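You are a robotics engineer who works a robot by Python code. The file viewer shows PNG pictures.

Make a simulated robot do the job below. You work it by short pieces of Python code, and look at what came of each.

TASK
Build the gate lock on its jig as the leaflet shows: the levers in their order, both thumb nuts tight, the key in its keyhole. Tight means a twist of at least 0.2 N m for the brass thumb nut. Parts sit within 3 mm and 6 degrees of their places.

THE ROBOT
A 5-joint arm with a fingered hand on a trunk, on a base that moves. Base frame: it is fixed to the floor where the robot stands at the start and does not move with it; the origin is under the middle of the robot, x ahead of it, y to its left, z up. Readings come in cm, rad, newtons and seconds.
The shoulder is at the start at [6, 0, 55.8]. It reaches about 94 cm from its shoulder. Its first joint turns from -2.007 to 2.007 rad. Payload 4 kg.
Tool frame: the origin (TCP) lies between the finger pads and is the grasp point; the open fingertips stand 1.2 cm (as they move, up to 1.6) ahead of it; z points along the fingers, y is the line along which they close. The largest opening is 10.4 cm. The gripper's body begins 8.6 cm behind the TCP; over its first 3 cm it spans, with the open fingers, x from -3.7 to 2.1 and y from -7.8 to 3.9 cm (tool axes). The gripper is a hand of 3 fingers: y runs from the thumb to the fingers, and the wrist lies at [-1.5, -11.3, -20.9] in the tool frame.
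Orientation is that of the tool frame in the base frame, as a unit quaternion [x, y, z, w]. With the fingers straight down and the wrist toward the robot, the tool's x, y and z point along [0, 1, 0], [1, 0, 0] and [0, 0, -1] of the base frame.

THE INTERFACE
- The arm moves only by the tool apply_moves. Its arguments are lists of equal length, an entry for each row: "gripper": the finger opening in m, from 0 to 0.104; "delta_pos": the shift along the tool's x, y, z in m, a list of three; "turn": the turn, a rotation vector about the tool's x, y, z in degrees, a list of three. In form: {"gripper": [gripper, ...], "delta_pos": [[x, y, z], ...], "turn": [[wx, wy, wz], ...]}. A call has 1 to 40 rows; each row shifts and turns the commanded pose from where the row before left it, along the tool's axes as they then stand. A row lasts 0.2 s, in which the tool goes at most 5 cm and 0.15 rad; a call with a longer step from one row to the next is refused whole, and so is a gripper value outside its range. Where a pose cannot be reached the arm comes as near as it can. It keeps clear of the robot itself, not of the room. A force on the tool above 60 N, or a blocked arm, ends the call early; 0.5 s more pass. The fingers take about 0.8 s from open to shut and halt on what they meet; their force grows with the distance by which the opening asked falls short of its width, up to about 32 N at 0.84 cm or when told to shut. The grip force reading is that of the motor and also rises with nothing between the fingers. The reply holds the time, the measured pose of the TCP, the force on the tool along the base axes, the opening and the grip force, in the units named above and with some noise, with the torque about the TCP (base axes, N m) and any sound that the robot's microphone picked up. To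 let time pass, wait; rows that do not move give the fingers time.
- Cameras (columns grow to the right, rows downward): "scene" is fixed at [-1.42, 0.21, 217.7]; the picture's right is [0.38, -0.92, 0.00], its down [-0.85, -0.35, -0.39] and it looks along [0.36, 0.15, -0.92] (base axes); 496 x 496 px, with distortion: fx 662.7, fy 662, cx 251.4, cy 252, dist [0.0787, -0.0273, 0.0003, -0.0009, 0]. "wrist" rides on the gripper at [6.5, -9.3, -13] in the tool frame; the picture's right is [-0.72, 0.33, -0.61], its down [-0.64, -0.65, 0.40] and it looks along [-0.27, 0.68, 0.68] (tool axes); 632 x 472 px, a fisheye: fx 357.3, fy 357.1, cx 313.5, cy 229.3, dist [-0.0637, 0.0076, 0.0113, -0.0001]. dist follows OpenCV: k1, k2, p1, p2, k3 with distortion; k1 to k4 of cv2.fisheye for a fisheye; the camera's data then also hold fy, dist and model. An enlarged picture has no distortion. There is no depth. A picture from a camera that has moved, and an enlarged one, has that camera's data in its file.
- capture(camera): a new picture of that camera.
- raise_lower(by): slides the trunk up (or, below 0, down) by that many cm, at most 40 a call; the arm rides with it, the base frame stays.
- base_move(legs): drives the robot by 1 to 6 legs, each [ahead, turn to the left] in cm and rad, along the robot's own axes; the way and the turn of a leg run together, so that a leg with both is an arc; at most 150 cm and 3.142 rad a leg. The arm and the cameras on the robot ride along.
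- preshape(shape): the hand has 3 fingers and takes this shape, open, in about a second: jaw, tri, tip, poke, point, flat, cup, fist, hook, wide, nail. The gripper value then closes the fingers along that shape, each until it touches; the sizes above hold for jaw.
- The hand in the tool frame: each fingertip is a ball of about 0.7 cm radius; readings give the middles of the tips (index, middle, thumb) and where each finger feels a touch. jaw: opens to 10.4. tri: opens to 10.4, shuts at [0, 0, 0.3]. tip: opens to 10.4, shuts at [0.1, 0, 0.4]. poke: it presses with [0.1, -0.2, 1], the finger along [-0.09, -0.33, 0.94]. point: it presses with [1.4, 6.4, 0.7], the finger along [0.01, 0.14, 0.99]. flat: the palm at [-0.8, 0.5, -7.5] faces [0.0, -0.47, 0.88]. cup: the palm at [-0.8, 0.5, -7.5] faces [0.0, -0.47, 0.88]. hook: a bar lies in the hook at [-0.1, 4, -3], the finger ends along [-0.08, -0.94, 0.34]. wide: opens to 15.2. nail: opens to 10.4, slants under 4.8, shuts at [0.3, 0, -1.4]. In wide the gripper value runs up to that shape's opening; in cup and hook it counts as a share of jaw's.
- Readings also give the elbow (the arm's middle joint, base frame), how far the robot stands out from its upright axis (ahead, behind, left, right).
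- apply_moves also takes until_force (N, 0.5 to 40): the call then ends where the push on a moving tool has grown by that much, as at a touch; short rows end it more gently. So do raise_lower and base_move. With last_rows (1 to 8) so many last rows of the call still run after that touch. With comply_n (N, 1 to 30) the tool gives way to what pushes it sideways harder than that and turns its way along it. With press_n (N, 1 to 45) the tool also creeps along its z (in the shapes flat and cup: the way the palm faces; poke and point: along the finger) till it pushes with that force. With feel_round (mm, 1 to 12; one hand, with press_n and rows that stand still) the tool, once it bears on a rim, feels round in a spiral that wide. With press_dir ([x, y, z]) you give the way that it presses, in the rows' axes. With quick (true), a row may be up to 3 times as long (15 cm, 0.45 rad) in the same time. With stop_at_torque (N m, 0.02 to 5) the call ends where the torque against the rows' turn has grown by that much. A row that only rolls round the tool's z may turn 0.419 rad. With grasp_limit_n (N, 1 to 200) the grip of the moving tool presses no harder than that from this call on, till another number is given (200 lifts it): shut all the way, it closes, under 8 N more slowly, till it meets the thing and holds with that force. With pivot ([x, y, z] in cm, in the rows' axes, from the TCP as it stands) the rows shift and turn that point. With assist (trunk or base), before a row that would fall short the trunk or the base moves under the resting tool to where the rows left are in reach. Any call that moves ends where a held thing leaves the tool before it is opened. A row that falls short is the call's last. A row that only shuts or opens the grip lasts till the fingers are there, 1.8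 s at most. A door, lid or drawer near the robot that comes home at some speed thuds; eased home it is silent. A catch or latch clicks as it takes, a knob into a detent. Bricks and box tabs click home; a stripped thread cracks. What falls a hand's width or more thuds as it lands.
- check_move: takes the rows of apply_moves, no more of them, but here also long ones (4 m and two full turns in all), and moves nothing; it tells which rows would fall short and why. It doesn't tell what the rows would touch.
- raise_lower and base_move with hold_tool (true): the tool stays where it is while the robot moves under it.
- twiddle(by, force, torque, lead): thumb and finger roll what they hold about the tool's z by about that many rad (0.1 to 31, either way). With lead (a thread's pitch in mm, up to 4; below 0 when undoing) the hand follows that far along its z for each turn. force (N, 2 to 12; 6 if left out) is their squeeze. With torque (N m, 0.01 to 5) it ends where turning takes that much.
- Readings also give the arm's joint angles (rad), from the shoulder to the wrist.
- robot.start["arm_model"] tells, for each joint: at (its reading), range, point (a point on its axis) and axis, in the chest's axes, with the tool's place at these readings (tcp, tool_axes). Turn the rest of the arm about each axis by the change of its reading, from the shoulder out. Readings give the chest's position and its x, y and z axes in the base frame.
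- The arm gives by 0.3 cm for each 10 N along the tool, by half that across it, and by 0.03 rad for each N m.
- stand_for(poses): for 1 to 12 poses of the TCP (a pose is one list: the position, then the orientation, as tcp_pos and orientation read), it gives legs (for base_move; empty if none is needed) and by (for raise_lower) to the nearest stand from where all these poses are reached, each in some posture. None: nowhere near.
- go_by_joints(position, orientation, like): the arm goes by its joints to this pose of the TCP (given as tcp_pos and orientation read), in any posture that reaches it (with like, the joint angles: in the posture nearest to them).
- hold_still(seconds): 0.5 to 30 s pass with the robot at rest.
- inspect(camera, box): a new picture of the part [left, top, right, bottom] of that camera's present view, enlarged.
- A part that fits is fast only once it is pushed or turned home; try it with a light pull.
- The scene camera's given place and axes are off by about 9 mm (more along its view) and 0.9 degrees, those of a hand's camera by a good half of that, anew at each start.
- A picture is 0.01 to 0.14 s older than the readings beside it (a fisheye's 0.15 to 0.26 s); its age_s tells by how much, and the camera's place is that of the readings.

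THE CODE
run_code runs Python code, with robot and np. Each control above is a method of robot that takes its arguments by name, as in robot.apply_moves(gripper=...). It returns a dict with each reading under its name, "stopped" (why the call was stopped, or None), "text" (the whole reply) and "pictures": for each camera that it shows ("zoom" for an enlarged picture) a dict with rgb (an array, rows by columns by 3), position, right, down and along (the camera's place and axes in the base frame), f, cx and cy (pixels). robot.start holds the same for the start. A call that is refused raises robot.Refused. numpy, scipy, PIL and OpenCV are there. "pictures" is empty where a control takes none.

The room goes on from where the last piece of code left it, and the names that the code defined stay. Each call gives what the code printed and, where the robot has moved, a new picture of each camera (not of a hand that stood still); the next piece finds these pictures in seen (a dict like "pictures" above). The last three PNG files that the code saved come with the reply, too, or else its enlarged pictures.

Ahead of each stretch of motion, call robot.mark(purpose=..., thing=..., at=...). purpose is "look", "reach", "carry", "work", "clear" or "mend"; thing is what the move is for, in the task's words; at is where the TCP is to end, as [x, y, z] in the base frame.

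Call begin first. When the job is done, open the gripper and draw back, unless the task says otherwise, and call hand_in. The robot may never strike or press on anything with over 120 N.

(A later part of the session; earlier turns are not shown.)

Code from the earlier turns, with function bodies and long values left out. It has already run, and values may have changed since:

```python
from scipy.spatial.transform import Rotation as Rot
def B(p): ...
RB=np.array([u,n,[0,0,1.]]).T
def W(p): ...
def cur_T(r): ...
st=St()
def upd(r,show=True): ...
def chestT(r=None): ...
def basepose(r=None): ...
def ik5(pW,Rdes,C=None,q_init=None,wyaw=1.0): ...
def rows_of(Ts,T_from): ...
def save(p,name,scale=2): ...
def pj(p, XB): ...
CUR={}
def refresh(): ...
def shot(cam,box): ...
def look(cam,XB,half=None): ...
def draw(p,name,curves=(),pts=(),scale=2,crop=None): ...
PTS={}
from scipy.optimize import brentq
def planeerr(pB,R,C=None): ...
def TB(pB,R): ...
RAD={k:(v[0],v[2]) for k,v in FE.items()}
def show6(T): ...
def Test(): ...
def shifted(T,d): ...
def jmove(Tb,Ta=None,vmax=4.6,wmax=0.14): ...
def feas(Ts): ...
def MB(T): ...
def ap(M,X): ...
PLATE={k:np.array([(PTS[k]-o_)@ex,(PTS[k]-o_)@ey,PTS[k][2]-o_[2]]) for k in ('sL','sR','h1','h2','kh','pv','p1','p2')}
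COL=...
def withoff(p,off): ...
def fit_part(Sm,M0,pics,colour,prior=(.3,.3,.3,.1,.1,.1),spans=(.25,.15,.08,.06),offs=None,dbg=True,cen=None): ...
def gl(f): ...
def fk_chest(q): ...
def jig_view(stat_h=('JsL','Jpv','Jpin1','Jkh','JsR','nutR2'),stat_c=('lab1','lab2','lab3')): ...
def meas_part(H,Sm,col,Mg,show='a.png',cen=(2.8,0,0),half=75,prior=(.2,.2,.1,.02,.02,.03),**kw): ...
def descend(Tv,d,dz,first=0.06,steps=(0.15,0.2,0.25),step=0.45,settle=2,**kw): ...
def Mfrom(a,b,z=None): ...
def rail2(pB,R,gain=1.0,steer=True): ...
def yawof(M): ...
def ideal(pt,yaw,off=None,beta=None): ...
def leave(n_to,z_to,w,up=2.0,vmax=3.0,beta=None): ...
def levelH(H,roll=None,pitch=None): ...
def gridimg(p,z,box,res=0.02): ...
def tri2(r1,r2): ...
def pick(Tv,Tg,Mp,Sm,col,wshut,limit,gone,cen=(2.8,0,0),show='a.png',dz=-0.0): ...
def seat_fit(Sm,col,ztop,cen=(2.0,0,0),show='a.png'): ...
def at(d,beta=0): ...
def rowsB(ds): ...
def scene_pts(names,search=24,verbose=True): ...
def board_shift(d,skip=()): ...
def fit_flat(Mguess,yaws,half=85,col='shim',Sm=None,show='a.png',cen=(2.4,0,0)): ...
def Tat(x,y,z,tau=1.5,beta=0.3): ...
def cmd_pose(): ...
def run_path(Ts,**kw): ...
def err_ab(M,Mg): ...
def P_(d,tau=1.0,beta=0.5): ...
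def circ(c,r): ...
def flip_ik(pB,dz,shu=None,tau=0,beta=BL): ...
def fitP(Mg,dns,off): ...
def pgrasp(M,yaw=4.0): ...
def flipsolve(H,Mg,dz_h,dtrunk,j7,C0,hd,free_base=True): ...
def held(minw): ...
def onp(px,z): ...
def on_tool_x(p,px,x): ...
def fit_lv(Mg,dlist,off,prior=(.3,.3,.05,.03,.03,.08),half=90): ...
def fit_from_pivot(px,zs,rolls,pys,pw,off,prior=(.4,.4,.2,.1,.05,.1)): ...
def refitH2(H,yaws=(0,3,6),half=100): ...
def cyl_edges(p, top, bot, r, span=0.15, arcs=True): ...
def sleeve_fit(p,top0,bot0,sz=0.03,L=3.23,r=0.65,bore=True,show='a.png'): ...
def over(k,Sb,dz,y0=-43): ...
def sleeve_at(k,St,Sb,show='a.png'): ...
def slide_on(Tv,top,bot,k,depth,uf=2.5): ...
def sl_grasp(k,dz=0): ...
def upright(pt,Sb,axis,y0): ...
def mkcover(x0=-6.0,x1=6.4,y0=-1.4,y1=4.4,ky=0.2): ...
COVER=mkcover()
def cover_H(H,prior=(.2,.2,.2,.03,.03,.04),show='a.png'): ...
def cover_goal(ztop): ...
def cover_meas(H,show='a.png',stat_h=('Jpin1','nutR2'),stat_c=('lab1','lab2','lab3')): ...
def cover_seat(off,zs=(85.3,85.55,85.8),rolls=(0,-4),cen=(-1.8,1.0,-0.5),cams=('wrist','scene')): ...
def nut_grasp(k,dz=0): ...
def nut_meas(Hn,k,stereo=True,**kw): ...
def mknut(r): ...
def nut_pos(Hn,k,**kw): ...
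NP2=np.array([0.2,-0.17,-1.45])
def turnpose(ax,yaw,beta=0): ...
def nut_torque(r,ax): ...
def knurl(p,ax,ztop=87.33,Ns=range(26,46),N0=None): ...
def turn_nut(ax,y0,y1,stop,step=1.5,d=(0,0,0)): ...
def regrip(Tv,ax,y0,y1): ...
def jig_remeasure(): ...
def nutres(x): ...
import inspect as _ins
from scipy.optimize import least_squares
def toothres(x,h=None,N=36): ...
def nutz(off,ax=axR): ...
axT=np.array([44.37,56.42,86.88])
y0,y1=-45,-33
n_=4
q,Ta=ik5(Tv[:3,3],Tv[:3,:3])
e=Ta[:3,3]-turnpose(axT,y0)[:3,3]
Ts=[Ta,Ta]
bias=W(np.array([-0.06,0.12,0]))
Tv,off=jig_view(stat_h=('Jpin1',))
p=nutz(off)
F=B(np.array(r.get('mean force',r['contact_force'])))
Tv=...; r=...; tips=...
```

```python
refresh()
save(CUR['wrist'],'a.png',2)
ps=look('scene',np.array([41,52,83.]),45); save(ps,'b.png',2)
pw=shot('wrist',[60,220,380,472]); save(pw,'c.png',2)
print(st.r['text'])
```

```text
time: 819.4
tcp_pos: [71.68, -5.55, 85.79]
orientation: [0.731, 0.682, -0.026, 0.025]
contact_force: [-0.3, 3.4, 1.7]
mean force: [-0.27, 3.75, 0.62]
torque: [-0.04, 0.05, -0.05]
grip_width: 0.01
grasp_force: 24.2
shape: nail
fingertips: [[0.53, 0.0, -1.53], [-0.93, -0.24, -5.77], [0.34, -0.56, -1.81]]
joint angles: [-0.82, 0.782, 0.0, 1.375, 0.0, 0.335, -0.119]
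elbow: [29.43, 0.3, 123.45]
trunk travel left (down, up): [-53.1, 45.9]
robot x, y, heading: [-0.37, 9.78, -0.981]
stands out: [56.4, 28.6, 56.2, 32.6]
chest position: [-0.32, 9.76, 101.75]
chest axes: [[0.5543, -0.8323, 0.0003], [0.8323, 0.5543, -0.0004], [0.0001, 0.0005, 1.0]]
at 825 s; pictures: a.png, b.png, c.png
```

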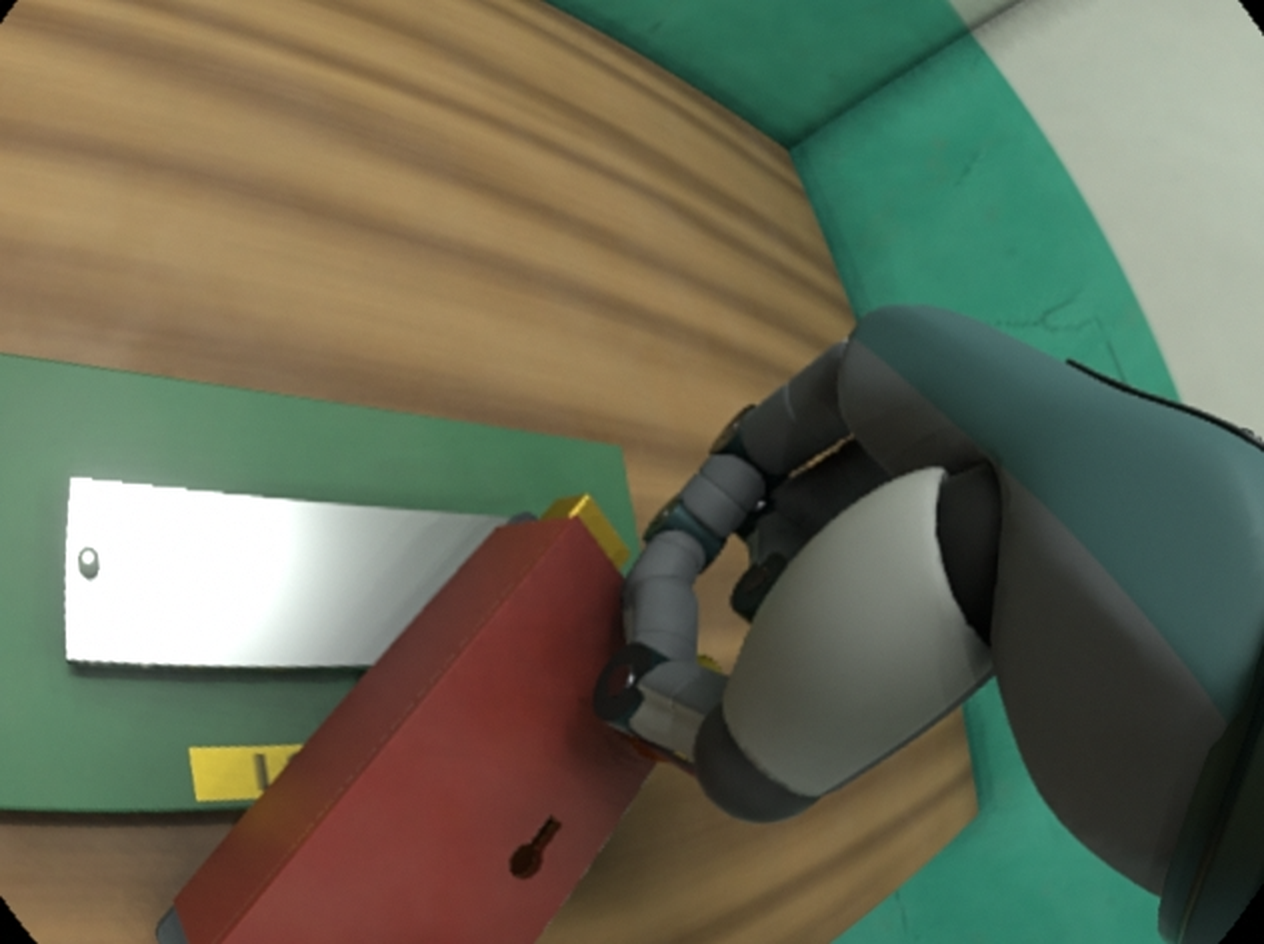

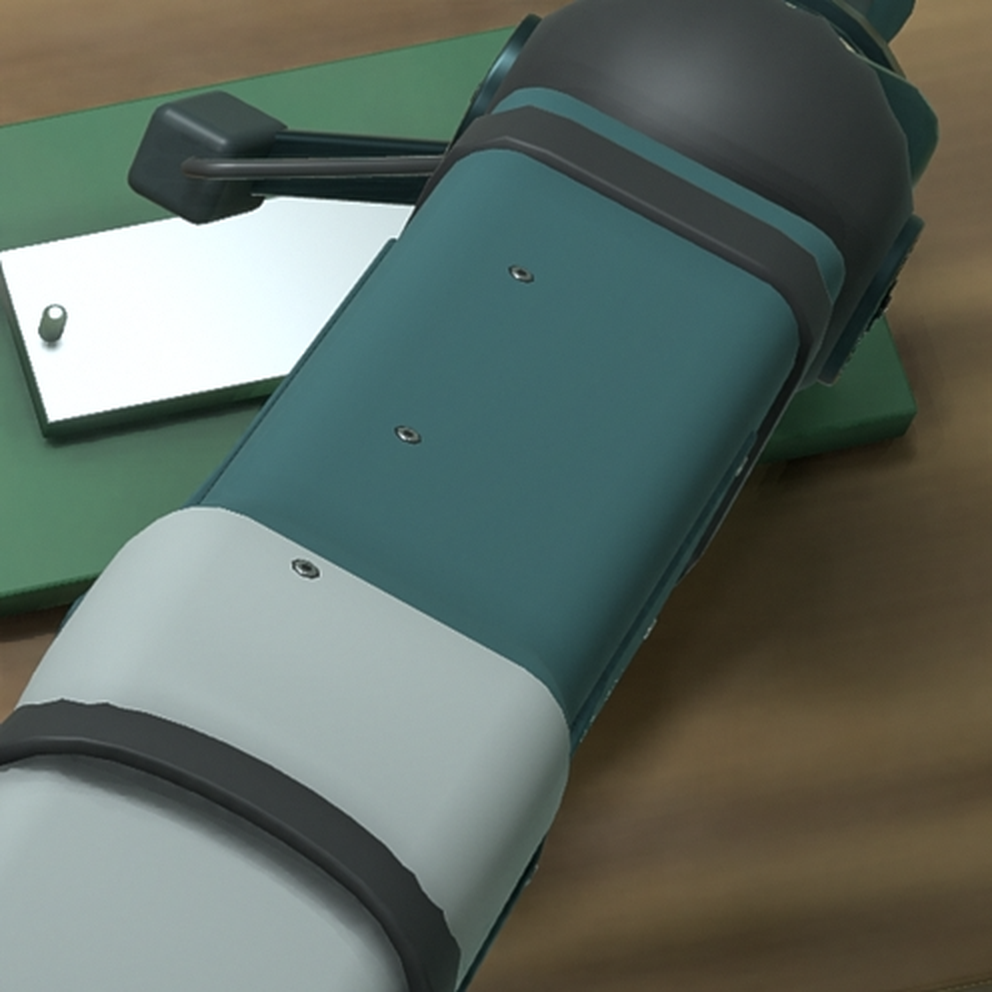

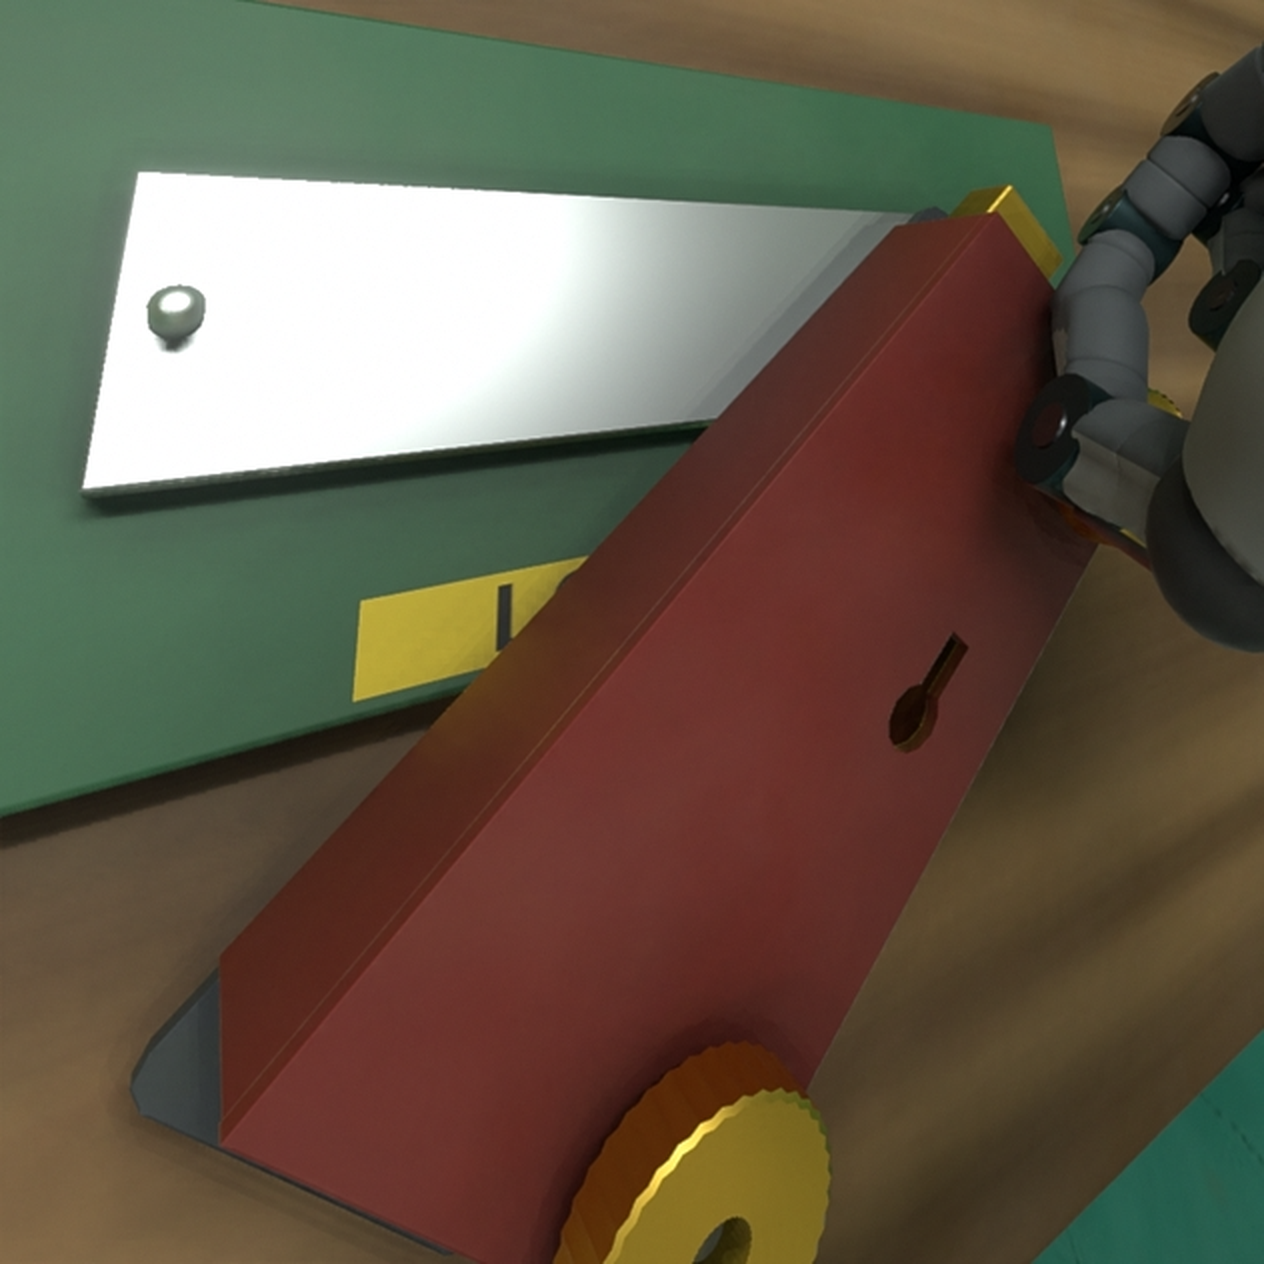

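```python
for k,v in PTS.items():
    if k[0] in 'Jjln' : print(k,np.round(v,2),RAD.get(k) if isinstance(RAD,dict) else '')
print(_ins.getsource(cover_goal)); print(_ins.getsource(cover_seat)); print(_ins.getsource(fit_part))
print(COVER.shape,COVER[:,:3].min(0),COVER[:,:3].max(0))
import types
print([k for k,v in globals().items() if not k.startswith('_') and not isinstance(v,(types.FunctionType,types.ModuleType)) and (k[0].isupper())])
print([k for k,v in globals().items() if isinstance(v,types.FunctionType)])
```

```text
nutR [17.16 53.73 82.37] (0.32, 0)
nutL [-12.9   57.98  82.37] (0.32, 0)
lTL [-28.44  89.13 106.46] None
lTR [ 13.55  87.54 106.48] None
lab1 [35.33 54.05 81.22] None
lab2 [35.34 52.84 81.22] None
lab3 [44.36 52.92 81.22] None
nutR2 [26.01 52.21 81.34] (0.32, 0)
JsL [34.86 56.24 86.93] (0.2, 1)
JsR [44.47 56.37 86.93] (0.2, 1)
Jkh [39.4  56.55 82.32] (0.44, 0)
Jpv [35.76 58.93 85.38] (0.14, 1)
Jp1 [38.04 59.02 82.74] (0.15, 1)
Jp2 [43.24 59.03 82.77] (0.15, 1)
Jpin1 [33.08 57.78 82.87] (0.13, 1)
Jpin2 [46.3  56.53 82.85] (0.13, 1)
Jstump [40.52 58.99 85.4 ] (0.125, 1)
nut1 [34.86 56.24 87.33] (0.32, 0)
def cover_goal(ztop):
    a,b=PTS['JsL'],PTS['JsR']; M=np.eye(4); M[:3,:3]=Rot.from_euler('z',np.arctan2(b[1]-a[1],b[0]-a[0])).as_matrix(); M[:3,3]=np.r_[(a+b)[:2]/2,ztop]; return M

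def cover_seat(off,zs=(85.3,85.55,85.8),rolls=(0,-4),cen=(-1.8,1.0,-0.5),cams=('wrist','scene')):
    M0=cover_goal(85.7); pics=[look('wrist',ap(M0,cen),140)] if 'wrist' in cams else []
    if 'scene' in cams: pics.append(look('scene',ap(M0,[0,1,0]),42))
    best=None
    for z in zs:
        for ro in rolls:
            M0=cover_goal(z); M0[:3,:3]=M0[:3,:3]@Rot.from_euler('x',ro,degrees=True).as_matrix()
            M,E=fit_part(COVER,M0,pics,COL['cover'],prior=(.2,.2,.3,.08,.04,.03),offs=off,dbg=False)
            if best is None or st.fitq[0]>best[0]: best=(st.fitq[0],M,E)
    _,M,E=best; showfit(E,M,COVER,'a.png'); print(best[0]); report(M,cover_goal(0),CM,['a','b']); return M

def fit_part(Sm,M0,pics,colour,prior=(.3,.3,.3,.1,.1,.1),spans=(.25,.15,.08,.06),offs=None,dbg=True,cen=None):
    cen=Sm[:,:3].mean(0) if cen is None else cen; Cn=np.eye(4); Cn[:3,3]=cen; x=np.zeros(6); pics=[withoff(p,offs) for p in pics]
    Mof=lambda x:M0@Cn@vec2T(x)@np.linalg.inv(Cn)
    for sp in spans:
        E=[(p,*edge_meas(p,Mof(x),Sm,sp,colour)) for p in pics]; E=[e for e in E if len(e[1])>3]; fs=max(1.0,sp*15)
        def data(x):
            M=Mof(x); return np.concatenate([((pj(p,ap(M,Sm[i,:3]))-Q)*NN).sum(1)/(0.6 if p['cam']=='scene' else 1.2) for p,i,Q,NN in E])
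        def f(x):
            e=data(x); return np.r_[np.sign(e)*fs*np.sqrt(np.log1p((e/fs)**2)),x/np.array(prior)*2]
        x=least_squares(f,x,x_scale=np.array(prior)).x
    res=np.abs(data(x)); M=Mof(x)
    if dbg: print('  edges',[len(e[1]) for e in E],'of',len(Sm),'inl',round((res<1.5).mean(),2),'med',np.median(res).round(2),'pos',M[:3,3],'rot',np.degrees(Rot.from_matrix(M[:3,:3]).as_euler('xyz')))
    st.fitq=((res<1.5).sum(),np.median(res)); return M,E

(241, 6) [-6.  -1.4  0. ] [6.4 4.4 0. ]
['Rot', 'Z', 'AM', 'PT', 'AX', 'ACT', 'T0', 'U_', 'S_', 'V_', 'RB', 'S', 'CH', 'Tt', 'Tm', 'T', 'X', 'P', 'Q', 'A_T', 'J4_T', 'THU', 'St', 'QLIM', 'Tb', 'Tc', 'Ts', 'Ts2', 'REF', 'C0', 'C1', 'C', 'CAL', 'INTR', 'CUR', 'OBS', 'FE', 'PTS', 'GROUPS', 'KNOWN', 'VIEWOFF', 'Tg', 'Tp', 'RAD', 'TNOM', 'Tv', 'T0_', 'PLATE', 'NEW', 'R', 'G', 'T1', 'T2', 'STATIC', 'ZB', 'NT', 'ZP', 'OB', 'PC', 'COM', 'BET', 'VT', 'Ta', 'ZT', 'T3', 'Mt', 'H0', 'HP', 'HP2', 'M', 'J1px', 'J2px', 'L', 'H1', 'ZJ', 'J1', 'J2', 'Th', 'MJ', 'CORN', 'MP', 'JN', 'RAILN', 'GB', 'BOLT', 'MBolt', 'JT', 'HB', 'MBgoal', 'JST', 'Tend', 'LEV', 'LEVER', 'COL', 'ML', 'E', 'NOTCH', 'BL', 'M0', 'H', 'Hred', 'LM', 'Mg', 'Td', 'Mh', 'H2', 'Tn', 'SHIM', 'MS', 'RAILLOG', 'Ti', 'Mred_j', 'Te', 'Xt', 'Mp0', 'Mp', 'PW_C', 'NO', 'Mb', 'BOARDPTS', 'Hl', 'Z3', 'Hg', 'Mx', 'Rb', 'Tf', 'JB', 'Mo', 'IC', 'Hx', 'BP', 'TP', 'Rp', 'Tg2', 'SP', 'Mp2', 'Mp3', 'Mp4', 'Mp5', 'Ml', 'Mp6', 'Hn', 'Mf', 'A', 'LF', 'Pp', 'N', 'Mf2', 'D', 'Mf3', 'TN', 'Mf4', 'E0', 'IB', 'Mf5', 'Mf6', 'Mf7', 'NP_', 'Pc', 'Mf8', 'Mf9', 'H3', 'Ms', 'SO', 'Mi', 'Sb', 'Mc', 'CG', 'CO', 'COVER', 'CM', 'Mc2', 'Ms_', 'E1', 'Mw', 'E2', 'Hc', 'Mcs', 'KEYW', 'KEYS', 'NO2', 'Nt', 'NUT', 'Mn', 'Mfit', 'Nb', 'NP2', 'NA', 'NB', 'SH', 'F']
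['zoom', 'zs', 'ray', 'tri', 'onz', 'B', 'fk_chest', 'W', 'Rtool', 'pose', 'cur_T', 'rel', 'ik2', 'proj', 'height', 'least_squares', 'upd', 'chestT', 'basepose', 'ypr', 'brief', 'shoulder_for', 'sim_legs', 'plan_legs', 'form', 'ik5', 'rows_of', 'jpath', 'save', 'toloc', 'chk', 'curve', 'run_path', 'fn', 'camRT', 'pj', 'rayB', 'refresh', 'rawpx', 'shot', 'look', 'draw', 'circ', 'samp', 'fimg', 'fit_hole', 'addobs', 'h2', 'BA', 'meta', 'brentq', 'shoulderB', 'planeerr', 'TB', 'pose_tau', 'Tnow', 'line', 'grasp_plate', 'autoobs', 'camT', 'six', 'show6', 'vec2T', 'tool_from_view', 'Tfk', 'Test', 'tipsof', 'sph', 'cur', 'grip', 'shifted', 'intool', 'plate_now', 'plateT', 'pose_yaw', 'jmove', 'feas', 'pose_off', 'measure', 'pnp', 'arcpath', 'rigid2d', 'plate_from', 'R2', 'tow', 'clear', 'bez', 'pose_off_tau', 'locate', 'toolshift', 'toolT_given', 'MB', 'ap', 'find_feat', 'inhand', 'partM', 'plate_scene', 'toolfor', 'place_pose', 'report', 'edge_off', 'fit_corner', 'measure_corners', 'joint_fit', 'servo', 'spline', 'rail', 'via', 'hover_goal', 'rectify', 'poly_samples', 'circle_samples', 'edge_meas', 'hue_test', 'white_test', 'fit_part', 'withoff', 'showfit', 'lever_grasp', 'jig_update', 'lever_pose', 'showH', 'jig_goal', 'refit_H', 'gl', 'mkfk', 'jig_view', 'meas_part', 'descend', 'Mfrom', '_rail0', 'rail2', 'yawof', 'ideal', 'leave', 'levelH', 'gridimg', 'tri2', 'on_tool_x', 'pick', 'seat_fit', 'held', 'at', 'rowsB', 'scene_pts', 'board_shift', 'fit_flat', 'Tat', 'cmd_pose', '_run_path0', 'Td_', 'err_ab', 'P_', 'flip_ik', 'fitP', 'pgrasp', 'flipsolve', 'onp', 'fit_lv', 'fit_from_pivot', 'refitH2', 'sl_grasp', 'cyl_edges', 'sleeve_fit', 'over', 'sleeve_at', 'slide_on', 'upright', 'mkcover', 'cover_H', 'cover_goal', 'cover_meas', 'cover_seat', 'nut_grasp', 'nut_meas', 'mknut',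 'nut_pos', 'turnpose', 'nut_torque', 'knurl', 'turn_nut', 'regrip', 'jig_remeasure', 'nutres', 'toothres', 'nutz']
at 825 s; pictures: none, as the robot has not moved
```

```python
print(scene_pts(['Jpin1'],search=12))
Tv,off=jig_view(stat_h=('Jpin1',),stat_c=('lab1','lab2'))
print(off)
pw=shot('wrist',[60,220,380,472]); p=withoff(pw,off); print(p['rgb'].shape)
LP=np.array([(-6,4.4,3.48),(6.4,4.4,3.48),(0,0.2,3.48),(-6,4.4,0),(6.4,4.4,0),(-4.8,0,5.01)])
Lpx=np.array([(222,1146),(998,213),(913,718),(219,962),(893,227),(722,1256)])/2-.25
wts=np.array([1,1,1,.5,.3,.3])[:,None]
def Mx6(x):
    M=np.eye(4); M[:3,:3]=Rot.from_euler('xyz',x[3:]).as_matrix(); M[:3,3]=x[:3]; return M
s=least_squares(lambda x:((pj(p,ap(Mx6(x),LP))-Lpx)*wts).ravel(),[42,51,82.3,0,0,1.0]); ML_=Mx6(s.x)
print(s.x[:3],np.degrees(s.x[3:]),s.fun.round(1))
Cz=np.eye(4); Cz[2,3]=3.48
Mc_,E=fit_part(COVER,ML_@Cz,[p],COL['cover'],prior=(.3,.3,.3,.05,.05,.05)); ML_=Mc_@np.linalg.inv(Cz)
for k,v in dict(h1=PLATE['h1'],h2=PLATE['h2'],nutL=(-4.8,0,5.01),nutR=(4.8,0,5.01),FL=(-7.3,-1.6,-.4),BL=(-7.3,4.6,-.4),FR=(7.6,-1.6,-.4),BR=(7.6,4.6,-.4),com=(0,1.5,1.5)).items(): print(k,ap(ML_,np.array(v,float)))
cv_=[(-6,-1.4),(6.4,-1.4),(6.4,4.4),(-6,4.4),(-6,-1.4)]
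draw(p,'a.png',curves=[ap(ML_,np.array([(a,b,z) for a,b in cv_])) for z in (0,3.48)]+[ap(ML_,circ(np.array([x,0,5.01]),1.3)) for x in (-4.8,4.8)]+[circ(PTS['Jpin1'],.2)],scale=2)
print('tips in lock frame',ap(np.linalg.inv(ML_)@MB(Tv),np.array(st.r['fingertips'])))
```

```text
Jpin1 (array([33.28, 57.75, 82.87]), array([ 0.2 , -0.03]))
{'Jpin1': array([33.28, 57.75, 82.87])}
  jig ['lab1', 'lab2'] res 0.09 vision [ 44.86  56.22  85.64 -38.32  -4.06   0.02] est [ 45.1   56.01  85.74 -38.35  -4.14  -0.02]
[-0.24 -0.22 -0.06  0.   -0.    0.  ]
(632, 632, 3)
[41.65 51.68 81.43] [ 9.23 -7.83 43.69] [ 0.2  0.4 -1.2  0.2  1.1  0.4 -0.9 -2.8 -1.2  0.5  0.9  1. ]
  edges [132] of 241 inl 0.99 med 0.27 pos [41.68 50.97 84.82] rot [10.23 -8.13 43.39]
h1 [35.89 48.38 80.77]
h2 [46.5  56.51 82.42]
nutL [38.25 47.36 85.63]
nutR [45.16 53.89 86.99]
FL [37.45 45.76 79.72]
BL [33.15 50.09 80.81]
FR [48.17 55.89 81.83]
BR [43.87 60.22 82.92]
com [40.59 52.46 83.15]
tips in lock frame [[6.1  2.48 4.52]
 [6.64 2.09 8.96]
 [5.62 2.3  4.92]]
at 829 s; pictures: a.png
```

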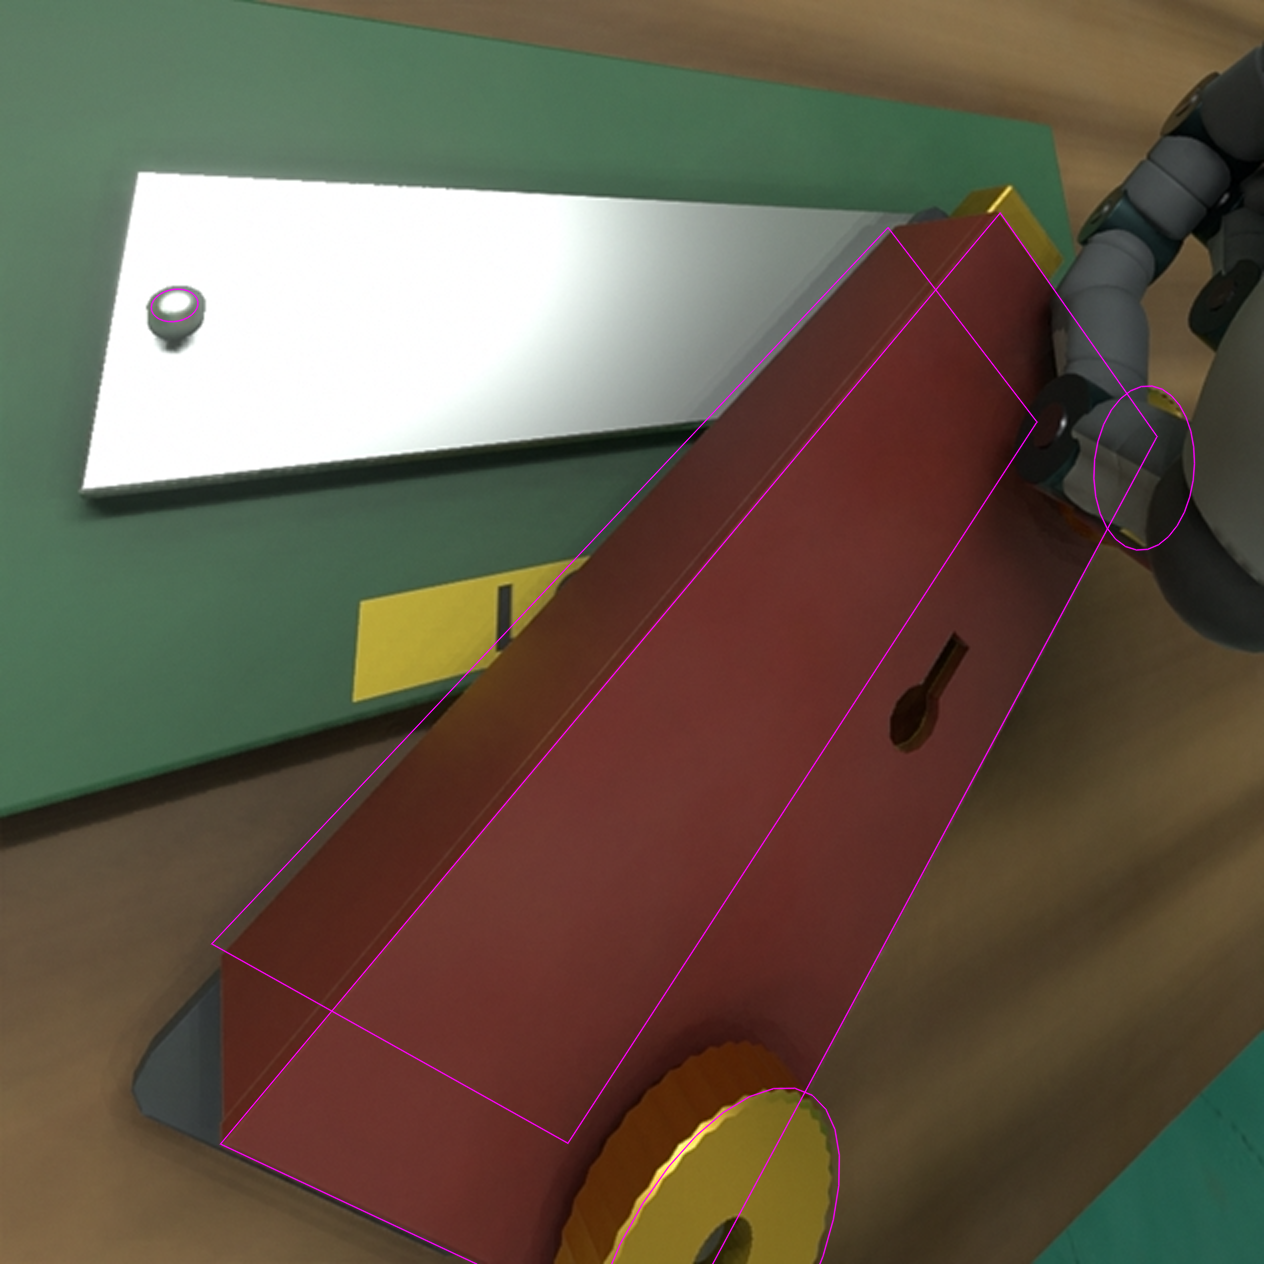

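```python
for r in st.log:
    if (455<r['time']<482) or (r['time']<130 and r['grasp_force']>2): print(r['time'],r['shape'],B(np.array(r['tcp_pos'])).round(2),show6(cur_T(r))[3:].round(1),'F',B(np.array(r.get('mean force',r['contact_force']))).round(1),r['grip_width'],r['grasp_force'],r['fingertips'],r.get('touch'))
print([(r['time'],r['grip_width'],r['fingertips']) for r in st.log if r['shape'] in('tip','tri')][:40])
```

```text
31.5 wide [11.76 50.13 83.93] [-9.4 54.8 -0.3] F [ 0.2 -0.3  0.1] 9.78 7.0 [[0.6, 5.92, 0.21], [-1.06, 5.61, 0.43], [0.01, -5.86, 0.04]] [[0.71, 5.0, -1.33], [-1.19, 4.99, 0.22], [0.19, -5.24, -0.71]]
49.3 nail [17.11 54.02 80.26] [33.8  0.1  0. ] F [-0.1  0.1  0.6] 2.07 4.3 [[0.34, 1.74, -1.47], [-0.97, -0.26, -5.39], [0.21, -1.97, -1.49]] [[0.22, 1.21, -1.5], None, [0.11, -1.27, -1.42]]
51.1 nail [26.15 52.04 80.15] [27.1 -0.4  0.1] F [-0.1  0.8 -0.5] 2.13 3.8 [[0.19, 1.83, -1.43], [-0.89, -0.28, -5.64], [0.14, -1.87, -1.5]] [[0.14, 1.31, -1.42], None, [0.07, -1.26, -1.5]]
53.2 nail [26.13 52.15 79.15] [27.1 -0.3  0.1] F [ 0.2 -0.4  1.1] 2.14 3.0 [[0.19, 1.83, -1.43], [-0.89, -0.28, -5.64], [0.14, -1.87, -1.5]] [[0.21, 1.35, -1.24], None, [0.09, -1.29, -1.56]]
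82.9 nail [14.36 51.08 80.36] [41.4 -2.4  0. ] F [ 1.4 -0.9  2.9] 4.45 10.2 [[0.24, 2.95, -1.42], [-0.92, -0.29, -5.57], [0.05, -3.02, -1.42]] [[-0.21, 2.57, -0.78], None, [-0.08, -2.59, -0.77]]
84.2 nail [14.31 51.   80.72] [41.4 -2.4  0. ] F [-0.2 -0.  -2.2] 4.71 10.0 [[0.24, 2.95, -1.42], [-0.94, -0.36, -5.89], [0.05, -3.02, -1.42]] [[-0.3, 2.62, -0.8], None, [-0.25, -2.58, -0.61]]
86.2 nail [14.31 51.   80.71] [41.4 -2.4  0. ] F [ 0.1  0.  -2. ] 4.4 9.7 [[0.24, 2.95, -1.42], [-0.94, -0.36, -5.89], [0.05, -3.02, -1.42]] [[-0.23, 2.62, -0.77], None, [-0.24, -2.56, -0.68]]
87.9 nail [14.28 51.01 85.12] [41.4 -2.4  0. ] F [ 0.2  0.1 -2.2] 4.4 10.4 [[0.24, 2.95, -1.42], [-0.94, -0.36, -5.89], [0.18, -3.17, -1.39]] [[-0.42, 2.57, -0.69], None, [-0.06, -2.58, -0.66]]
90.3 nail [14.22 51.12 81.04] [41.4 -2.4  0. ] F [ 0.5 -0.1  0.4] 3.1 9.2 [[0.23, 2.04, -1.47], [-0.82, -0.27, -5.01], [0.16, -2.25, -1.67]] None
99.0 nail [13.56 50.93 80.21] [42.7 -2.9  0. ] F [ 0.6 -0.5  5.2] 4.56 5.5 [[0.12, 3.16, -1.38], [-0.78, -0.21, -4.9], [0.11, -3.01, -1.46]] [[-0.1, 2.68, -0.78], None, [-0.18, -2.45, -0.82]]
101.1 nail [13.46 50.92 81.25] [42.7 -2.9  0.1] F [ 0.2 -0.1 -2.1] 4.62 18.2 [[0.15, 3.0, -1.36], [-0.76, -0.28, -5.76], [0.23, -3.04, -1.39]] [[-0.25, 2.7, -0.75], None, [-0.21, -2.51, -0.53]]
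103.4 nail [15.12 49.16 83.21] [42.5 -2.8 -0.1] F [ 0.1 -0.2 -2.3] 4.62 17.8 [[0.15, 3.0, -1.36], [-0.81, -0.31, -5.81], [0.1, -3.0, -1.35]] [[-0.31, 2.7, -0.74], None, [-0.23, -2.47, -0.5]]
105.9 nail [24.79 57.84 83.13] [15.8 -2.9 -0.1] F [ 0.1  0.8 -1.9] 4.62 18.2 [[0.15, 3.0, -1.36], [-0.81, -0.31, -5.81], [0.1, -3.0, -1.35]] [[-0.43, 2.77, -0.73], None, [-0.14, -2.47, -0.54]]
109.2 nail [39.39 58.15 82.77] [ 0.3 -2.5  0.9] F [-1.8  0.3  3.9] 4.63 18.1 [[0.14, 3.12, -1.33], [-0.81, -0.31, -5.81], [0.09, -2.84, -1.42]] [[-0.33, 2.71, -0.73], None, [-0.13, -2.46, -0.62]]
110.5 nail [39.34 58.01 83.16] [ 0.4 -2.7  1. ] F [-0.1 -0.1 -2.2] 4.64 17.7 [[0.14, 3.12, -1.33], [-0.81, -0.31, -5.81], [0.11, -3.03, -1.44]] [[-0.24, 2.65, -0.72], None, [-0.28, -2.52, -0.63]]
111.6 nail [38.82 57.62 82.87] [-0.6 -1.7  0.1] F [ 0.1 -0.3 -2. ] 4.64 18.2 [[0.14, 3.12, -1.33], [-0.81, -0.31, -5.81], [0.11, -3.03, -1.44]] [[-0.32, 2.69, -0.67], None, [-0.36, -2.52, -0.59]]
114.4 nail [39.15 57.59 81.78] [-0.6 -1.7  0.1] F [-0.3  0.1 -2.5] 4.64 18.4 [[0.14, 3.12, -1.33], [-0.81, -0.31, -5.81], [0.11, -2.87, -1.43]] [[-0.35, 2.73, -0.7], None, [-0.34, -2.5, -0.59]]
114.9 nail [39.15 57.59 81.78] [-0.6 -1.7  0.1] F [ 0.7 -0.4 -1.6] 4.64 18.0 [[0.14, 3.12, -1.33], [-0.81, -0.31, -5.81], [0.11, -2.87, -1.43]] [[-0.28, 2.74, -0.67], None, [-0.34, -2.53, -0.68]]
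125.5 jaw [ 3.64 45.71 82.26] [0.  0.3 0.2] F [ 0.3 -0.1  0.2] 2.15 21.9 [[0.63, 1.56, 0.39], [-1.1, 1.66, 0.29], [0.05, -1.55, 0.21]] [[0.61, 1.12, 0.31], [-1.09, 1.15, 0.31], [-0.02, -1.02, 0.19]]
127.0 jaw [ 3.78 45.47 83.76] [0.  0.1 0.2] F [ 0.3 -0.3 -1.1] 1.99 21.4 [[0.51, 1.54, 0.27], [-1.1, 1.66, 0.29], [0.05, -1.55, 0.21]] [[0.59, 1.07, 0.31], [-1.07, 1.19, 0.32], [-0.01, -1.0, 0.19]]
129.6 jaw [46.34 45.66 83.69] [-1.4  0.   0.2] F [-0.5  0.6 -1.3] 1.98 22.1 [[0.56, 1.53, 0.36], [-1.1, 1.66, 0.29], [0.05, -1.55, 0.21]] [[0.63, 1.08, 0.31], [-1.09, 1.21, 0.23], [-0.01, -1.01, 0.24]]
456.3 jaw [34.24 56.52 89.59] [-34.1  -4.5  -2.3] F [-0.  -0.2  0.1] 0.5 6.6 [[0.59, 0.53, 0.41], [-1.16, 0.88, 0.48], [0.05, -1.31, 0.18]] [[0.08, 0.16, 0.43], [-0.93, 0.49, 0.42], [-0.28, -0.66, 0.36]]
459.2 jaw [34.16 56.5  86.62] [-34.1  -4.5  -2.3] F [0.4 0.8 1.2] 0.32 4.0 [[0.56, 0.4, 0.27], [-1.11, 0.75, 0.42], [-0.05, -0.91, 0.23]] None
462.5 jaw [-0.53 45.84 87.07] [-11.3   0.   -0.3] F [-0.7  0.8  0.1] 7.66 0.0 [[0.59, 4.5, 0.37], [-1.07, 4.55, 0.39], [0.02, -4.66, 0.29]] None
463.8 jaw [-12.46  45.68  87.02] [-11.3   0.1  -0.2] F [0.1 0.1 0.2] 7.66 0.0 [[0.59, 4.5, 0.37], [-1.07, 4.55, 0.39], [0.02, -4.66, 0.29]] None
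465.9 jaw [-11.76  45.76  83.05] [-11.7  -0.6  -0.1] F [ 0.5 -0.2  0.4] 7.66 0.1 [[0.59, 4.5, 0.37], [-1.07, 4.55, 0.39], [0.02, -4.66, 0.29]] None
467.6 jaw [-11.76  45.58  83.06] [-11.7  -0.6  -0.1] F [-0.1  0.2  0.1] 5.13 19.9 [[0.63, 3.04, 0.4], [-1.15, 3.09, 0.39], [-0.05, -3.68, 0.26]] [[0.66, 2.6, 0.43], [-1.11, 2.63, 0.38], [-0.08, -3.2, 0.31]]
469.4 jaw [-16.09  48.47  86.55] [-6.5  0.2 -0. ] F [ 0.2  0.1 -2.9] 4.93 20.5 [[0.48, 3.01, 0.42], [-1.1, 3.0, 0.41], [-0.05, -3.68, 0.26]] [[0.53, 2.65, 0.45], [-1.13, 2.64, 0.36], [-0.02, -3.18, 0.33]]
472.8 jaw [47.72 48.48 86.67] [-8.   0.3  0. ] F [ 0.6 -0.7 -2.3] 4.93 19.7 [[0.48, 3.01, 0.42], [-1.1, 3.0, 0.41], [-0.05, -3.68, 0.26]] [[0.6, 2.59, 0.45], [-1.09, 2.62, 0.38], [-0.01, -3.19, 0.26]]
476.1 jaw [39.44 58.01 87.55] [0.4 1.5 0.4] F [ 0.   0.1 -2.7] 4.93 20.5 [[0.48, 3.01, 0.42], [-1.1, 3.0, 0.41], [-0.05, -3.68, 0.26]] [[0.57, 2.68, 0.38], [-1.14, 2.62, 0.39], [-0.02, -3.14, 0.29]]
478.3 jaw [39.64 58.04 86.83] [0.3 1.2 0.4] F [ 0.2  0.2 -2.8] 4.96 19.7 [[0.65, 2.93, 0.49], [-1.1, 3.0, 0.41], [-0.05, -3.68, 0.26]] [[0.58, 2.61, 0.39], [-1.1, 2.57, 0.41], [-0.01, -3.15, 0.27]]
480.7 jaw [39.78 58.03 85.55] [0.3 1.2 0.4] F [-0.6  0.3 -0.1] 4.19 19.5 [[0.61, 2.69, 0.41], [-1.04, 2.69, 0.38], [0.11, -3.47, 0.24]] None
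[]
at 829 s; pictures: none, as the robot has not moved
```

```python
LOCKW=p   # wrist picture of the swung lock (with its pose correction)
GP=np.array([-3.0,1.5,1.5]); TPP=np.array([0.1,-0.1,0.35])
def lock_tool(M,C=None,gp=GP,tp=TPP,up=0.0,t0=0):
    # tool pose pinching the lock M across the cover; the tilt about the closing axis follows the arm's plane
    def mk(t):
        R=RB@M[:3,:3]@np.diag([-1.,1,-1])@Rot.from_euler('y',t,degrees=True).as_matrix()
        return ap(M,gp+[0,0,up])-B(R@tp),R
    t=brentq(lambda t:planeerr(*mk(t),C),t0-50,t0+50); return TB(*mk(t)),t
def lockM(roll,pitch,yaw,P2,hp=np.array([6.9,0.1,-0.2])):
    M=np.eye(4); M[:3,:3]=Rot.from_euler('xyz',[roll,pitch,yaw],degrees=True).as_matrix(); M[:3,3]=P2-M[:3,:3]@hp; return M
b=basepose()
for ub in (38,42,45):
    C=chestT(); C[:3,3]+=W(np.array([ub-b[0],(ub-b[0])*np.tan(b[2]),0]))
    for M in (ML_,lockM(0,6,43,np.array([46.5,56.5,82.2])),lockM(0,6,0,np.array([46.5,56.5,82.2])),lockM(0,0,0,np.array([46.5,56.5,82.12]))):
        T,t=lock_tool(M,C); q,T2=ik5(T[:3,3],T[:3,:3],C=C,q_init=[-1.7,.5,0,1.8,0,.2,0]); print(ub,show6(T),'rel tilt',round(t,1),'q',q.round(2),'cam',ap(MB(T),np.array([6.5,-9.3,-13])))
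```

```text
38 [ 38.3   50.34  83.07  44.85 -39.43 -10.12] rel tilt -31.2 q [-1.74  0.39  0.    2.54  0.   -0.83 -0.81] cam [36.08 33.75 87.26]
38 [ 38.34  50.94  85.28  43.   -30.94   0.  ] rel tilt -36.9 q [-1.74  0.26  0.    2.4   0.   -0.33 -0.78] cam [35.71 35.78 93.08]
38 [36.96 58.   85.27 -0.    4.13  0.  ] rel tilt -1.9 q [-1.68  0.42  0.    2.05  0.    0.03  0.12] cam [31.41 48.7  98.7 ]
38 [36.73 58.   84.16 -0.    4.3   0.  ] rel tilt 4.3 q [-1.68  0.44  0.    2.05  0.    0.    0.12] cam [31.22 48.7  97.61]
42 [ 38.33  50.37  83.09  44.85 -33.13 -10.12] rel tilt -24.9 q [-1.82  0.37  0.    2.49  0.   -0.7  -0.7 ] cam [36.8  34.12 88.67]
42 [ 38.36  50.96  85.28  43.   -25.83   0.  ] rel tilt -31.8 q [-1.81  0.27  0.    2.34  0.   -0.24 -0.68] cam [36.28 36.31 94.15]
42 [36.97 58.   85.26 -0.    7.11  0.  ] rel tilt 1.1 q [-1.75  0.43  0.    2.03  0.    0.02  0.2 ] cam [32.13 48.7  98.97]
42 [36.74 58.   84.15 -0.    7.29  0.  ] rel tilt 7.3 q [-1.75  0.45  0.    2.03  0.   -0.    0.21] cam [31.94 48.7  97.87]
45 [ 38.35  50.39  83.09  44.85 -29.01 -10.12] rel tilt -20.8 q [-1.87  0.36  0.    2.45  0.   -0.62 -0.63] cam [37.33 34.42 89.55]
45 [ 38.38  50.98  85.29  43.   -22.5    0.  ] rel tilt -28.5 q [-1.87  0.28  0.    2.3   0.   -0.18 -0.6 ] cam [36.69 36.68 94.81]
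45 [36.99 58.   85.25 -0.    9.36  0.  ] rel tilt 3.4 q [-1.8   0.44  0.    2.02  0.    0.02  0.27] cam [32.69 48.7  99.14]
45 [36.76 58.   84.15  0.    9.54  0.  ] rel tilt 9.5 q [-1.8   0.47  0.    2.02  0.   -0.01  0.27] cam [32.5  48.7  98.05]
at 829 s; pictures: none, as the robot has not moved
```

```python
UB=43.5; GP=np.array([-2.5,1.5,1.6])
b=basepose(); dB=np.array([UB-b[0],(UB-b[0])*np.tan(b[2]),0]); C=chestT(); C[:3,3]+=W(dB)
P2=ap(ML_,np.array([6.9,0.1,-0.2])); print(P2)
def swingM(s,e0,P2,pitch=6.0):
    k=min(1,s/0.3); k=k*(2-k)*0.5+k*0.5
    return lockM(e0[0]*(1-k),e0[1]+(pitch-e0[1])*k,e0[2]*(1-s),P2)
e0=np.degrees(Rot.from_matrix(ML_[:3,:3]).as_euler('xyz'))
Tgr,t=lock_tool(ML_,C,gp=GP); Thv,t=lock_tool(ML_,C,gp=GP,up=7.5)
SW=[lock_tool(swingM(s,e0,P2),C,gp=GP) for s in np.linspace(0,1,15)]
print([round(t,1) for T,t in SW]); print(show6(Thv),show6(Tgr))
back=lambda T:shifted(T,-dB)
Ta=Test(); pa=B(Ta[:3,3])
T1=feas([shifted(Ta,[-.12,.07,.3]),shifted(Ta,[-.25,.15,1.0]),shifted(Ta,[-.4,.1,2.5]),shifted(Ta,[-1,-.4,4.6])])
Ts=[Ta]+T1+jmove(back(Thv),Ta=T1[-1],vmax=4.6)[1:]
for T in Ts: print(show6(T).round(1),'low tip z',ap(MB(T),np.array([[0,-6,1.],[0,6,1.]]))[:,2].min().round(1))
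Tall=Ts+[back(Tgr)]+[back(T) for T,t in SW[1::2]]+[back(SW[-1][0])]
dp,tn=rows_of(Tall[1:],Tall[0]); print(len(dp)); print(robot.check_move(gripper=[0.06]*len(dp),delta_pos=dp,turn=tn)['text'])
```

```text
[46.49 56.56 82.22]
[-23.4, -21.8, -21.0, -20.3, -19.6, -17.5, -15.2, -12.9, -10.8, -8.6, -6.5, -4.4, -2.4, -0.3, 1.9]
[ 38.86  49.01  90.57  44.85 -31.24 -10.12] [ 38.7   50.69  83.26  44.85 -31.63 -10.12]
[ 45.1  56.   85.7 -38.3  -4.1  -0. ] low tip z 84.7
[ 45.   56.1  86.  -38.3  -4.1  -0. ] low tip z 85.0
[ 44.9  56.2  86.7 -38.3  -4.1  -0. ] low tip z 85.7
[ 44.7  56.1  88.2 -38.3  -4.   -0. ] low tip z 87.2
[ 44.1  55.6  90.3 -38.2  -4.   -0. ] low tip z 89.3
[ 41.7  56.9  90.4 -35.   -4.8  -0.7] low tip z 89.3
[ 38.8  58.3  90.5 -31.1  -5.8  -1.4] low tip z 89.3
[ 35.5  59.6  90.5 -26.7  -7.   -2.2] low tip z 89.3
[ 31.7  60.8  90.6 -21.8  -8.4  -3.1] low tip z 89.3
[ 27.7  61.7  90.6 -16.6  -9.9  -3.9] low tip z 89.2
[ 23.4  62.3  90.7 -11.  -11.5  -4.8] low tip z 89.2
[ 19.   62.6  90.7  -5.3 -13.3  -5.7] low tip z 89.2
[ 14.5  62.4  90.7   0.5 -15.2  -6.5] low tip z 89.1
[ 10.2  61.8  90.8   6.4 -17.1  -7.2] low tip z 89.1
[  6.   60.9  90.8  12.2 -19.1  -7.8] low tip z 89.0
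[  2.2  59.6  90.8  17.9 -21.1  -8.4] low tip z 89.0
[ -1.4  58.1  90.7  23.4 -23.1  -8.9] low tip z 88.9
[ -4.5  56.4  90.7  28.6 -25.   -9.3] low tip z 88.8
[ -7.2  54.6  90.7  33.4 -26.8  -9.6] low tip z 88.8
[ -9.5  52.8  90.6  37.8 -28.5  -9.8] low tip z 88.7
[-11.4  51.2  90.6  41.6 -30.  -10. ] low tip z 88.7
[-12.9  49.7  90.6  44.9 -31.2 -10.1] low tip z 88.7
30
would fall short: row 22, 23, 24, 25, 26 (row 22: the arm would meet the robot's body; short by 4.9 cm and 0.0 rad; another posture of the arm reaches the last pose; with assist the robot looks for a place from which the rows are in reach)
fingertips at the last pose, as now bent (base frame): [[40.3, 45.3, 86.7], [41.1, 43.5, 90.8], [39.9, 44.8, 87.0]]
at 832 s; pictures: scene, wrist
```

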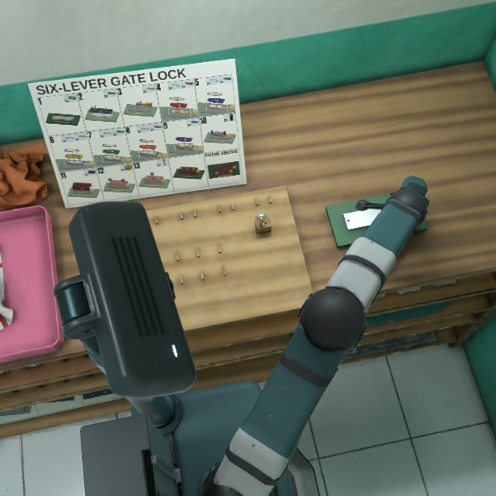

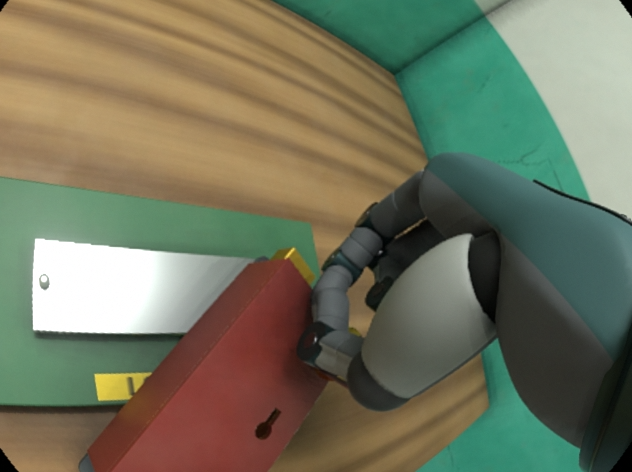

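```python
def test_stand(ub,dz=0,dn=0):
    dB=np.array([ub-b[0],(ub-b[0])*np.tan(b[2])+dn,dz]); C=chestT(); C[:3,3]+=W(dB)
    Tl=[lock_tool(ML_,C,gp=GP,up=7.5)[0],lock_tool(ML_,C,gp=GP)[0]]+[lock_tool(swingM(s,e0,P2),C,gp=GP)[0] for s in (.15,.3,.5,.75,1)]
    Tl=[Ta,shifted(Ta,[0,0,5])]+[shifted(T,-dB) for T in Tl]
    dp,tn=rows_of(Tl[1:],Tl[0]); t=robot.check_move(gripper=[0.06]*len(dp),delta_pos=dp,turn=tn)['text']
    q,_=ik5(Tl[3][:3,3],Tl[3][:3,:3],q_init=[-1.7,.5,0,1.8,0,.2,0])
    print(ub,dz,dn,'tau',show6(Tl[3])[4].round(1),q.round(2),t.split('\n')[0][:110])
for dz in (0,8,-8):
    for ub in (36,38,40,42,44): test_stand(ub,dz)
for ub in (40,44,47): test_stand(ub,0,-8)
```

```text
36 0 0 tau -43.8 [-1.69  0.41  0.    2.55  0.   -0.91 -0.88] would fall short: row 2, 3 (row 2: the arm can't take that pose from this posture; short by 42.7 cm and 1.309 
38 0 0 tau -40.1 [-1.73  0.39  0.    2.53  0.   -0.83 -0.82] would fall short: row 2 (row 2: the arm can't take that pose from this posture; short by 44.3 cm and 1.292 rad
40 0 0 tau -36.8 [-1.77  0.37  0.    2.51  0.   -0.76 -0.76] would fall short: row 2 (row 2: the arm can't take that pose from this posture; short by 47.3 cm and 1.309 rad
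42 0 0 tau -33.8 [-1.81  0.37  0.    2.48  0.   -0.7  -0.71] would fall short: row 2, 3 (row 2: the arm can't take that pose from this posture; short by 49.6 cm and 1.326 
44 0 0 tau -30.9 [-1.84  0.36  0.    2.46  0.   -0.64 -0.66] would fall short: row 2, 3, 4, 5, 6, 7, 8 (row 2: the arm can't take that pose from this posture; short by 52.
36 8 0 tau -43.8 [-1.69  0.72  0.    2.48  0.   -1.15 -0.88] would fall short: row 2 (row 2: the arm can't take that pose from this posture; short by 43.3 cm and 1.309 rad
38 8 0 tau -40.1 [-1.73  0.69  0.    2.47  0.   -1.07 -0.82] would fall short: row 2 (row 2: the arm can't take that pose from this posture; short by 44.9 cm and 1.292 rad
40 8 0 tau -36.8 [-1.77  0.67  0.    2.45  0.   -1.   -0.76] would fall short: row 2 (row 2: the arm can't take that pose from this posture; short by 48.5 cm and 1.344 rad
42 8 0 tau -33.8 [-1.81  0.66  0.    2.43  0.   -0.93 -0.71] would fall short: row 2, 3, 4 (row 2: the arm can't take that pose from this posture; short by 50.2 cm and 1.3
44 8 0 tau -30.9 [-1.84  0.64  0.    2.41  0.   -0.87 -0.66] would fall short: row 2, 3, 4, 5, 6 (row 2: the arm can't take that pose from this posture; short by 53.1 cm a
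36 -8 0 tau -43.8 [-1.69  0.11  0.    2.56  0.   -0.62 -0.88] would fall short: row 2 (row 2: the arm can't take that pose from this posture; short by 43.2 cm and 1.309 rad
38 -8 0 tau -40.1 [-1.73  0.1   0.    2.53  0.   -0.55 -0.82] would fall short: row 2 (row 2: the arm can't take that pose from this posture; short by 44.8 cm and 1.292 rad
40 -8 0 tau -36.8 [-1.77  0.1   0.    2.5   0.   -0.48 -0.76] would fall short: row 2 (row 2: the arm can't take that pose from this posture; short by 48.4 cm and 1.344 rad
42 -8 0 tau -33.8 [-1.81  0.1   0.    2.47  0.   -0.42 -0.71] would fall short: row 2 (row 2: the arm can't take that pose from this posture; short by 50.1 cm and 1.326 rad
44 -8 0 tau -30.9 [-1.84  0.11  0.    2.44  0.   -0.38 -0.66] would fall short: row 2, 5 (row 2: the arm can't take that pose from this posture; short by 51.8 cm and 1.326 
40 0 -8 tau -39.0 [-1.75  0.5   0.    2.26  0.   -0.66 -0.8 ] would fall short: row 2 (row 2: the arm can't take that pose from this posture; short by 43.1 cm and 1.222 rad
44 0 -8 tau -33.5 [-1.81  0.5   0.    2.21  0.   -0.55 -0.71] would fall short: row 2, 3, 4, 5, 6, 7, 8 (row 2: the arm can't take that pose from this posture; short by 48.
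47 0 -8 tau -29.9 [-1.86  0.5   0.    2.17  0.   -0.49 -0.64] would fall short: row 2, 3, 4, 5, 6, 7, 8 (row 2: the arm can't take that pose from this posture; short by 51.
at 836 s; pictures: scene, wrist
```

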